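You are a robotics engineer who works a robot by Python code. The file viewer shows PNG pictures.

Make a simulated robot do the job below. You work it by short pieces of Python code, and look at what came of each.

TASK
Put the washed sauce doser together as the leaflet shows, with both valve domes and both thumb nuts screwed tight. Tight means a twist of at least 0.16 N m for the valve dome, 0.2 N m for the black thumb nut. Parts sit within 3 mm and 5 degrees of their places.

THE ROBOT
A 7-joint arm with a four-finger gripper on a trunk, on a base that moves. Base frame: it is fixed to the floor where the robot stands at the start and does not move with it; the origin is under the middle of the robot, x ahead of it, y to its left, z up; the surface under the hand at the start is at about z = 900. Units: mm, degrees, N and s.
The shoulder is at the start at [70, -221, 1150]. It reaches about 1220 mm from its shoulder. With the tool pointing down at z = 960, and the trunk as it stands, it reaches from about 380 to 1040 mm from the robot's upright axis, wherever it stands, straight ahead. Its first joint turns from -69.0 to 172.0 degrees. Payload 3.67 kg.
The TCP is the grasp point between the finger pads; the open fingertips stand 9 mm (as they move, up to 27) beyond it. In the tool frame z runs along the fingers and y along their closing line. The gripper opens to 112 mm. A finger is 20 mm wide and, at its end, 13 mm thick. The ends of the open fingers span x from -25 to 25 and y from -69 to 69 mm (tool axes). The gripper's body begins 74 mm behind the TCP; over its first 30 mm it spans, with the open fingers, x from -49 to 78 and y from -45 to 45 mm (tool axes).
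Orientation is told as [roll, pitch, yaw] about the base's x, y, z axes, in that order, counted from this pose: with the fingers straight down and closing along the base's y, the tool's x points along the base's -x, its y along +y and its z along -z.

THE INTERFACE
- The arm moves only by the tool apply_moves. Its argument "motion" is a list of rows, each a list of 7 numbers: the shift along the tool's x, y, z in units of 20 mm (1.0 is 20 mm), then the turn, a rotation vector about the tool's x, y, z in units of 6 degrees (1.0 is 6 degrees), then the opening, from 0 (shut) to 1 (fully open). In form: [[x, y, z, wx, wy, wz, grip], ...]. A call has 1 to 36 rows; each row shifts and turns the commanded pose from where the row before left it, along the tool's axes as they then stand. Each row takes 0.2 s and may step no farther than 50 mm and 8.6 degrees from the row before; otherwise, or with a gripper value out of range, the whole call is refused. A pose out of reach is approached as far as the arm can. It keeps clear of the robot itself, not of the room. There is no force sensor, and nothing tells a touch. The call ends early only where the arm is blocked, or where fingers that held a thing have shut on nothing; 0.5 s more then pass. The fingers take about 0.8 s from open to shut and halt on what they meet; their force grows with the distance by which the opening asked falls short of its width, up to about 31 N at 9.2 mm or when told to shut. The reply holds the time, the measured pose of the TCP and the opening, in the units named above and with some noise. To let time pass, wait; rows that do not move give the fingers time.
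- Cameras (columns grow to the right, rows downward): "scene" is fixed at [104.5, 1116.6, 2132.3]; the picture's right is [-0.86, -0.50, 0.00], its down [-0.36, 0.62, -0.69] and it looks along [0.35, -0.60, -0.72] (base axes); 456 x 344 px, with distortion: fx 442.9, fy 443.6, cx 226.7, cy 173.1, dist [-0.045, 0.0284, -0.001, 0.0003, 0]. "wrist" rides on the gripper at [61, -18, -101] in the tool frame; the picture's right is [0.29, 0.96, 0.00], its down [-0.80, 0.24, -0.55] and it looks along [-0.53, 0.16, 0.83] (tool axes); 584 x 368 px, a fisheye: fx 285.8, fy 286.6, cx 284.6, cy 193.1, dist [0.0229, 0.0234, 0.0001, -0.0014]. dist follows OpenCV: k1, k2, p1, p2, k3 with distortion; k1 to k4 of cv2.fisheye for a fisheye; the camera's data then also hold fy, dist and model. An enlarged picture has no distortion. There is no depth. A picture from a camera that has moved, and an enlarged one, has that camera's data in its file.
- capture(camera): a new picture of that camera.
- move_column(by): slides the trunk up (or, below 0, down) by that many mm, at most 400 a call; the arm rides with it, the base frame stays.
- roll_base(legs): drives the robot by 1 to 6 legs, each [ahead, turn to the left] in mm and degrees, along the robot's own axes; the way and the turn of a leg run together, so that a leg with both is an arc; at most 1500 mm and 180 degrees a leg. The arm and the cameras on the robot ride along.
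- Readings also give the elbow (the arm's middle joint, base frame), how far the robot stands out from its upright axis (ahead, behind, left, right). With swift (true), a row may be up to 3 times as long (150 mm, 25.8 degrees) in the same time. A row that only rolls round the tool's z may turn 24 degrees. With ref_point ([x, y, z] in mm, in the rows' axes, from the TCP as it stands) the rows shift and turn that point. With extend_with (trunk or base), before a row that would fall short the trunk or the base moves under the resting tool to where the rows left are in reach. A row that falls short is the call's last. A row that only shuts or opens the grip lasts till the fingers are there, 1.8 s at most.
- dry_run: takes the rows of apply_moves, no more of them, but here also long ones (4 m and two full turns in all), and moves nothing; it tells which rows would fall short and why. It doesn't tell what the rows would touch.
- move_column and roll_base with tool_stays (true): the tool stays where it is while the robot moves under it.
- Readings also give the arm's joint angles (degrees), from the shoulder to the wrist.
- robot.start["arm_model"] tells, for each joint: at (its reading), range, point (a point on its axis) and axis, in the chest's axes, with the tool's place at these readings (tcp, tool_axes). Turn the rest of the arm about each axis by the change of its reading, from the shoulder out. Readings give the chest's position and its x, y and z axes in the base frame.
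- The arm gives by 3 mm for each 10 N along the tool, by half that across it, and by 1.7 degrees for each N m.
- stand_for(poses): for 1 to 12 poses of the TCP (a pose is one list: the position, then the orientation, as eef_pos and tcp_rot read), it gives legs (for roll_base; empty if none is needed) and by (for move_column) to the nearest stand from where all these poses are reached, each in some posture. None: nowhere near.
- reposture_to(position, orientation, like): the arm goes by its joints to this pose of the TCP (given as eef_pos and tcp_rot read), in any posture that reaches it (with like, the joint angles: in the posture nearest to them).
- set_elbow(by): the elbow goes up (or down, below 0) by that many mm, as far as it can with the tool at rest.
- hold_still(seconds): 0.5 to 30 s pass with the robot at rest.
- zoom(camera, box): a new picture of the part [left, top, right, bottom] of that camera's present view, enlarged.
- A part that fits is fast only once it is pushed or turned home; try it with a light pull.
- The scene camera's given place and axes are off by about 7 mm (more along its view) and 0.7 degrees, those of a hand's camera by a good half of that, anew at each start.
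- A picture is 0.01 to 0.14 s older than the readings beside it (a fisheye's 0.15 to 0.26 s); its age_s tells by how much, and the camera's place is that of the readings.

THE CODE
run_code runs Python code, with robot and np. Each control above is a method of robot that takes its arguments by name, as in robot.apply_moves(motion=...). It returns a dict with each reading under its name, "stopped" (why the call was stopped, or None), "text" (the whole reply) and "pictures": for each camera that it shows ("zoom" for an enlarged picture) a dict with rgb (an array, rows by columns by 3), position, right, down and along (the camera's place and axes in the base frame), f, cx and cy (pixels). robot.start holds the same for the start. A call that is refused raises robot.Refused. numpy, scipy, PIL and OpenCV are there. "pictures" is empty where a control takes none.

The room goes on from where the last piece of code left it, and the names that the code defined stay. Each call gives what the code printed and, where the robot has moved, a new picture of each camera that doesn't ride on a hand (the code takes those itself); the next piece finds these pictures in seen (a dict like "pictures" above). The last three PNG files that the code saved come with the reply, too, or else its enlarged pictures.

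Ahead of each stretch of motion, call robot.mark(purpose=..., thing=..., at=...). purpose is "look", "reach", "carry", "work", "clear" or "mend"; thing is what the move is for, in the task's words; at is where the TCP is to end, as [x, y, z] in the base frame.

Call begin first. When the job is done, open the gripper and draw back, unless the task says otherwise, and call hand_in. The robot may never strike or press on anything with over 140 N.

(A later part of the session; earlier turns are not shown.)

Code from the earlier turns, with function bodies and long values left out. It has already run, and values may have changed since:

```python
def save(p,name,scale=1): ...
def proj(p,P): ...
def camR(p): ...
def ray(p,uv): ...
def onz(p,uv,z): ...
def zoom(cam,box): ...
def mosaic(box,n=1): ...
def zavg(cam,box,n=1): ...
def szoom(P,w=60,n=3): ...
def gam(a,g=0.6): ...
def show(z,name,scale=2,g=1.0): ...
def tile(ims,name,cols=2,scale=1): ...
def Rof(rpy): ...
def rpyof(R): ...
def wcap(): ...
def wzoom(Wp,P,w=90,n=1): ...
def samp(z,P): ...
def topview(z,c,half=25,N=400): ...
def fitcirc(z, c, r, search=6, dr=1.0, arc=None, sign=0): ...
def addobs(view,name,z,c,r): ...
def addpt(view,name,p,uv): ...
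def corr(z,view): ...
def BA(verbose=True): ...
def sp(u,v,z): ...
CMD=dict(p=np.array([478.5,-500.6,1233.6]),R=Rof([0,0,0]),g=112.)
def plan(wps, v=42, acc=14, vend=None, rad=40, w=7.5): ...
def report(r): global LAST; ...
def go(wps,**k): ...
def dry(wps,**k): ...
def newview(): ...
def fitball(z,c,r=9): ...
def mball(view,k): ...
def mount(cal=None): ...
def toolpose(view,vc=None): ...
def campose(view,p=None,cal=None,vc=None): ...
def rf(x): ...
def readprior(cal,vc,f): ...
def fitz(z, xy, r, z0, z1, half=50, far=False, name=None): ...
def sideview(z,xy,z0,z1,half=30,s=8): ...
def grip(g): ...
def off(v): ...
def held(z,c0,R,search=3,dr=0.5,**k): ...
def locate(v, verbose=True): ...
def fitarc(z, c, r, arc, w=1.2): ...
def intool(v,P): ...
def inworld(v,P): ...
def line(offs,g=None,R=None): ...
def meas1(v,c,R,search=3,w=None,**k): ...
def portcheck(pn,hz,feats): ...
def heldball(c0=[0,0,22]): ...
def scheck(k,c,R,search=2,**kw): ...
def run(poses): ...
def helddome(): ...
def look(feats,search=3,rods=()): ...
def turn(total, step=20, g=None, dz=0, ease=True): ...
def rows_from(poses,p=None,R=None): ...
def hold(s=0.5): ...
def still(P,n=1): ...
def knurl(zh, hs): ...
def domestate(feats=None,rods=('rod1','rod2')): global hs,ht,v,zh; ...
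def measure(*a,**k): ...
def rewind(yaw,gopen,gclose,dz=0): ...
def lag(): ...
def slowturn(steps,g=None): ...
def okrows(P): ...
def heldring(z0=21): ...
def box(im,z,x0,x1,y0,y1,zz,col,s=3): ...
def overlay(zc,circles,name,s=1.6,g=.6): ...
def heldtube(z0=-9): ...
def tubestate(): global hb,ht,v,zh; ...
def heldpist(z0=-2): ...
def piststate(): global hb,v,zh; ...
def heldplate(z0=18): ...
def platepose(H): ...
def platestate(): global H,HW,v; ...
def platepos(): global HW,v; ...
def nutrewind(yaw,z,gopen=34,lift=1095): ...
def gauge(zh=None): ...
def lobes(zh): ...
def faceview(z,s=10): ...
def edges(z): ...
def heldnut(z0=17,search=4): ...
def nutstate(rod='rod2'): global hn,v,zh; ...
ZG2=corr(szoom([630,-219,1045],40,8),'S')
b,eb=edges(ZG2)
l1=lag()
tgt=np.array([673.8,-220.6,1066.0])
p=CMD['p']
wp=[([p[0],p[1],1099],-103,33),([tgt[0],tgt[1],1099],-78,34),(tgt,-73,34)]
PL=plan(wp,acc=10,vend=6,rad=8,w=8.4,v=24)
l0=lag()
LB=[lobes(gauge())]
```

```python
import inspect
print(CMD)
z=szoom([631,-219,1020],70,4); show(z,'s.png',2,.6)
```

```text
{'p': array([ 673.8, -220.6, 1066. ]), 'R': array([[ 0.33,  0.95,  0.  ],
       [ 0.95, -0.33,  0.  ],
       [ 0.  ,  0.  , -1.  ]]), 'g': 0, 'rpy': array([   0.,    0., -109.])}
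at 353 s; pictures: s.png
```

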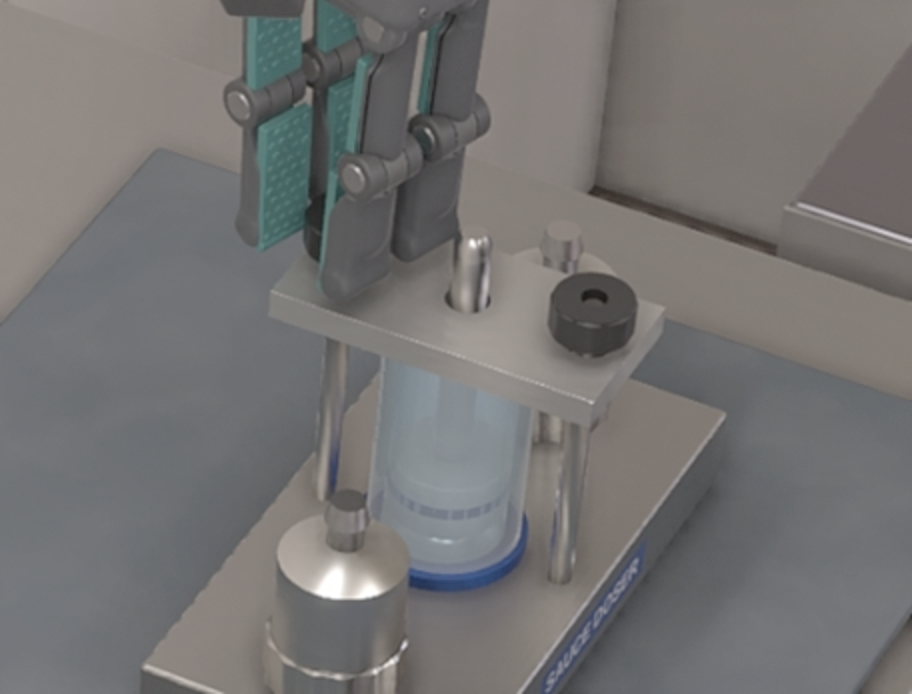

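```python
robot.mark(purpose='work',thing='black thumb nut',at=[float(v) for v in CMD['p']])
r=run(slowturn([2,1.5,.5,0])); l1=lag(); print('lag held',l1)
robot.mark(purpose='clear',thing='black thumb nut',at=[600,-380,1200])
r=run(line([[0,0,0]],32)); l2=lag(); print('lag free',l2,'twist',(l1-l2)/1.7)
z=szoom([631,-219,1020],70,4); show(z,'s.png',2,.6)
```

```text
t 354.3 stop None cmd [ 673.8 -220.6 1066. ] [   0.    0. -113.] | eef [673.3, -217.5, 1067.7] [-0.1, 0.0, -112.8] d [-0.5  3.1  1.7] grip 24.6 J [141.7, 39.3, 38.6, 112.1, -57.2, -67.0, 160.9]
lag held 0.1999999999999318
t 355.1 stop None cmd [ 673.8 -220.6 1066. ] [   0.    0. -113.] | eef [674.6, -219.6, 1068.4] [-0.2, 0.1, -113.6] d [0.8 1.  2.4] grip 31.5 J [141.7, 39.3, 38.4, 112.1, -57.1, -66.8, 161.4]
lag free -0.6000000000000512 twist 0.47058823529410765
at 355 s; pictures: scene, s.png
```

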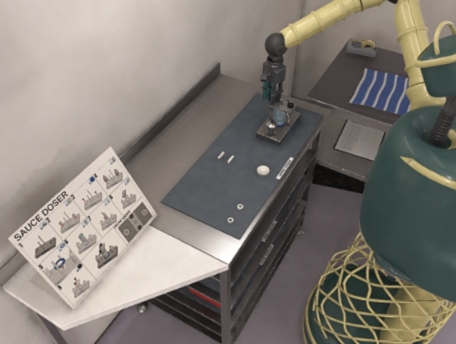

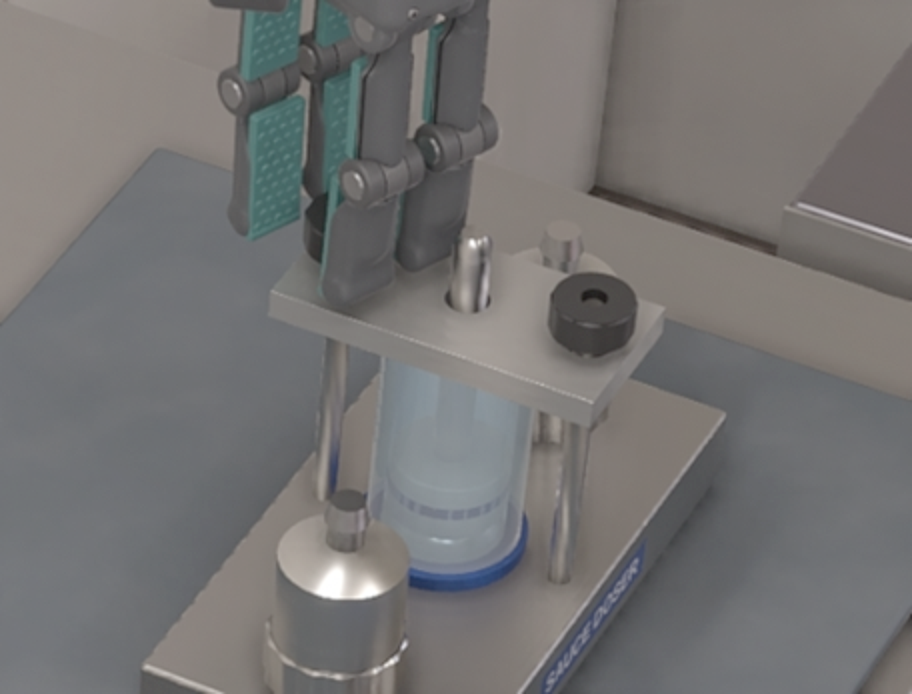

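```python
robot.mark(purpose='clear',thing='black thumb nut',at=[630,-270,1210])
P=plan([([673.8,-220.6,1125],-113,32),([630,-270,1210],-90,112)],rad=25,acc=12)
print(robot.dry_run(motion=rows_from(P))['text'][:400])
r=run(P)
z=szoom([631,-219,990],85,5); show(z,'s.png',2,.6)
z2=szoom([630,-219,1045],45,8); show(z2,'s2.png',2,.6)
from PIL import Image
w=robot.capture(camera='wrist')['pictures']['wrist']; Image.fromarray(w['rgb']).resize((1168,736),Image.LANCZOS).save('w.png')
```

```text
every row is in reach
t 356.9 stop None cmd [ 630. -270. 1210.] [  0.   0. -90.] | eef [629.1, -266.6, 1211.9] [0.0, 0.3, -90.7] d [-0.9  3.4  1.9] grip 111.4 J [151.3, 47.4, 44.5, 110.7, -53.1, -83.7, 135.7]
at 357 s; pictures: scene, s.png, s2.png, w.png
```

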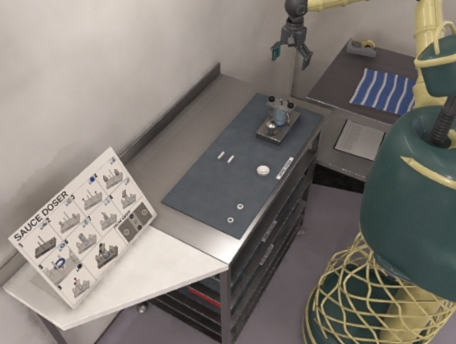

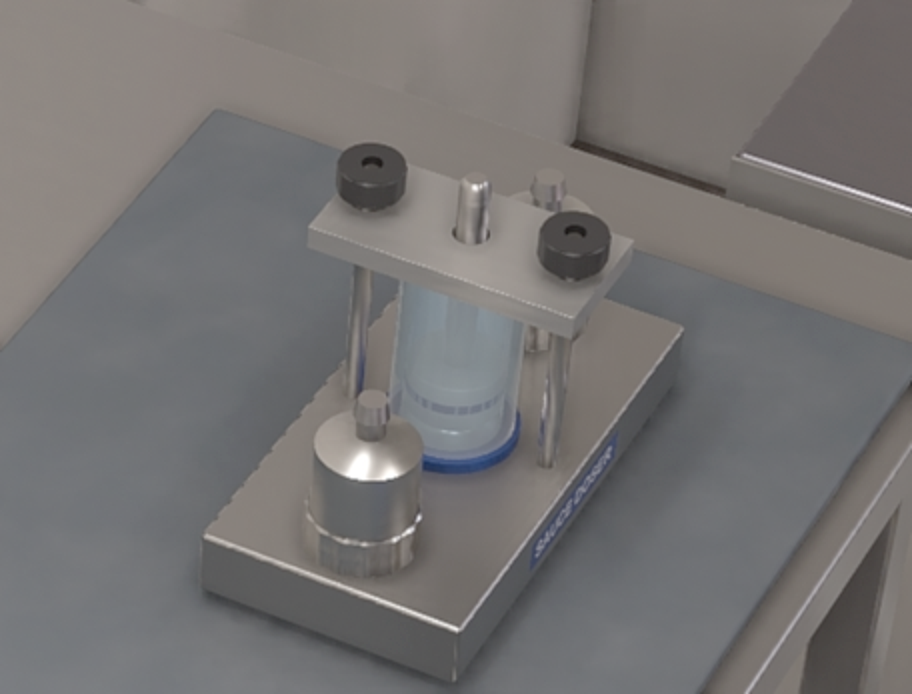

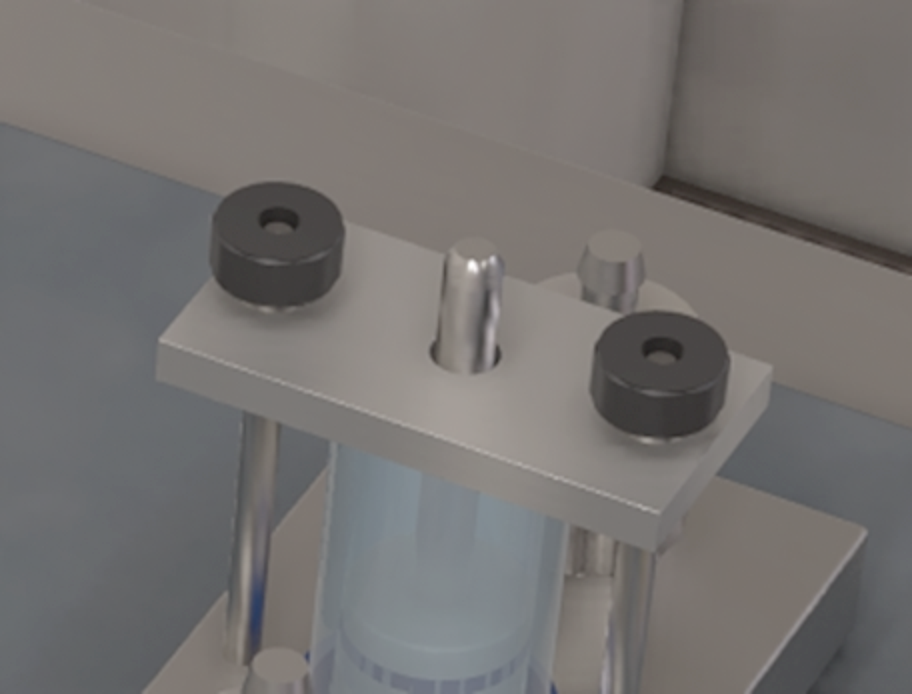

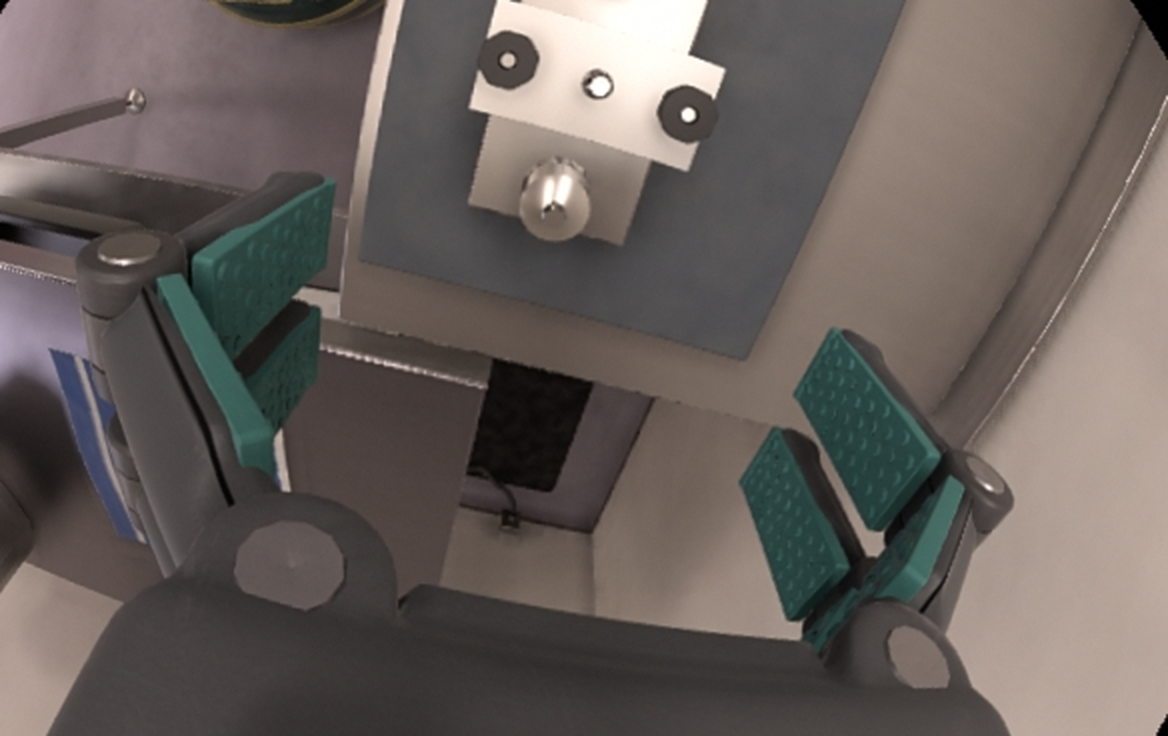

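```python
zl=robot.zoom(camera='scene',box=[0,140,165,312])['pictures']['zoom']; show(zl,'l.png',3,1.0)
zl2=robot.zoom(camera='scene',box=[80,195,160,275])['pictures']['zoom']; show(zl2,'l2.png',2,1.0)
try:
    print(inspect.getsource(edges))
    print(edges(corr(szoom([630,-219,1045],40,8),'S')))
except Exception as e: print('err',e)
```

```text
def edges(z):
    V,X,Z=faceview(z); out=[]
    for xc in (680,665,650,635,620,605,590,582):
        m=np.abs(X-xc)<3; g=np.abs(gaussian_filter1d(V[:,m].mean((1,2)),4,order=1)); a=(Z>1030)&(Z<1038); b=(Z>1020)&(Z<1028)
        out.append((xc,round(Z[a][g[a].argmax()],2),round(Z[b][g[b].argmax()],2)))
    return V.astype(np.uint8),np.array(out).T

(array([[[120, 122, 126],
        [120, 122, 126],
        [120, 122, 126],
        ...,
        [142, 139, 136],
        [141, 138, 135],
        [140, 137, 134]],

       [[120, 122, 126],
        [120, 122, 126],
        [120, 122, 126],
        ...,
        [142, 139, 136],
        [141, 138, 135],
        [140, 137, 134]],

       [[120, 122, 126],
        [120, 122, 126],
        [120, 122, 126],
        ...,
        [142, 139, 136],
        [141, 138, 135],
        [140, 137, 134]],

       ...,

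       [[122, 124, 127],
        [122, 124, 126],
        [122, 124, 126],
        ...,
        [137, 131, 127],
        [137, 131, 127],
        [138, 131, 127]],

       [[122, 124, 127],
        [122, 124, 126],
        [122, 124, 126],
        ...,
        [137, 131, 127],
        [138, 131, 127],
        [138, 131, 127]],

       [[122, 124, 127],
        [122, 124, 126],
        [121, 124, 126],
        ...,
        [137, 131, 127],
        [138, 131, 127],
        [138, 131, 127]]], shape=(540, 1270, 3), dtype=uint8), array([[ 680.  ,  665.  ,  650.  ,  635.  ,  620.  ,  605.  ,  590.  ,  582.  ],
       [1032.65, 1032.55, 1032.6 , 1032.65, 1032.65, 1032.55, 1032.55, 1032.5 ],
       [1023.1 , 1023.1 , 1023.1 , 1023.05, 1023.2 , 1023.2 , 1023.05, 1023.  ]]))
at 357 s; pictures: l.png, l2.png
```

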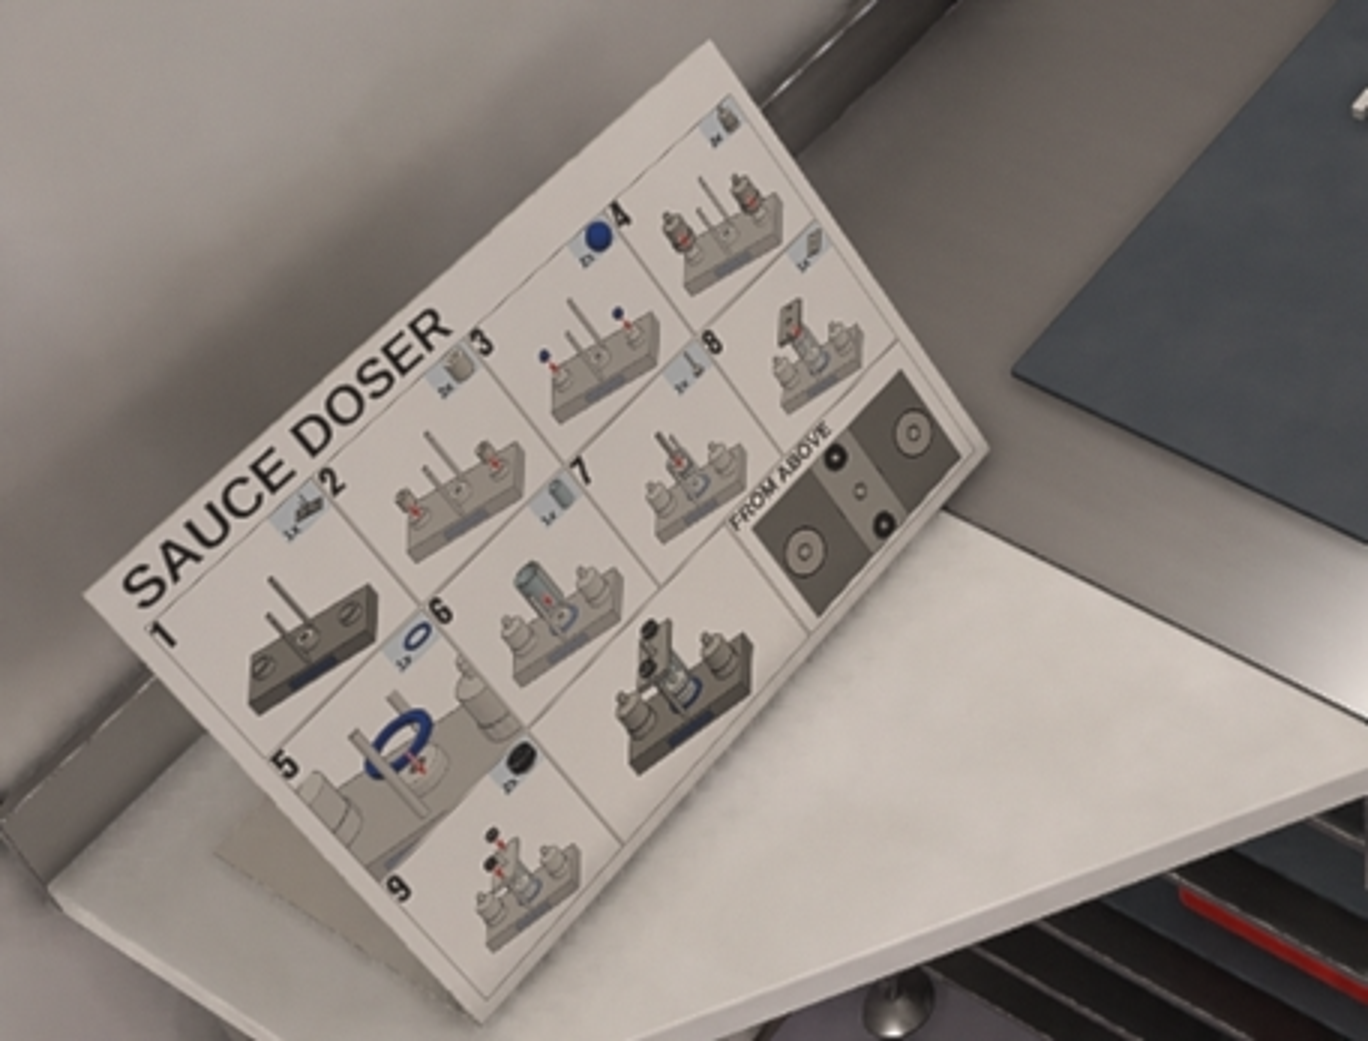

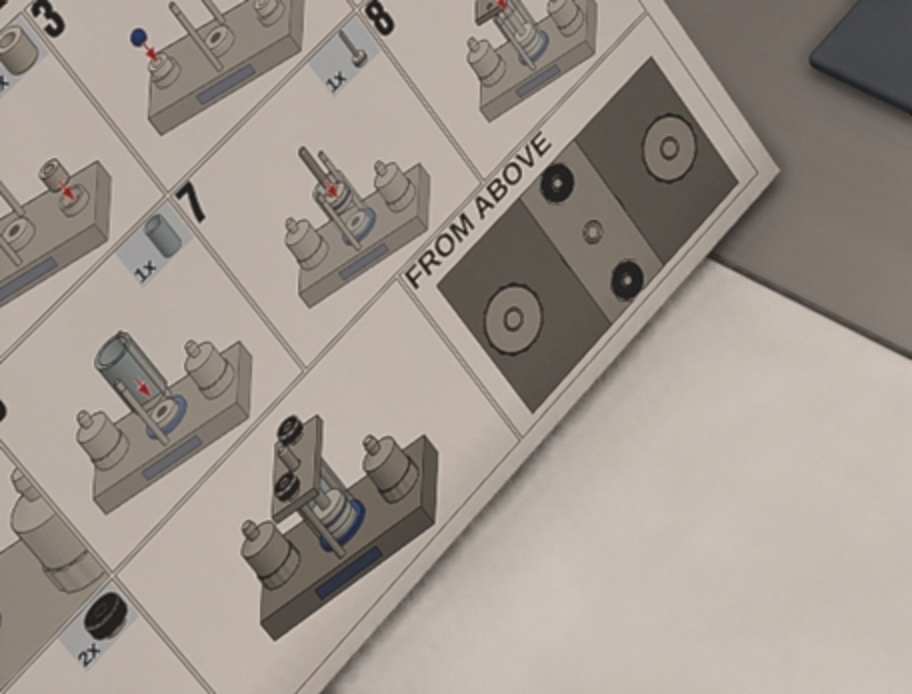

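Request:
hand_in()

```text
Handed in.
```

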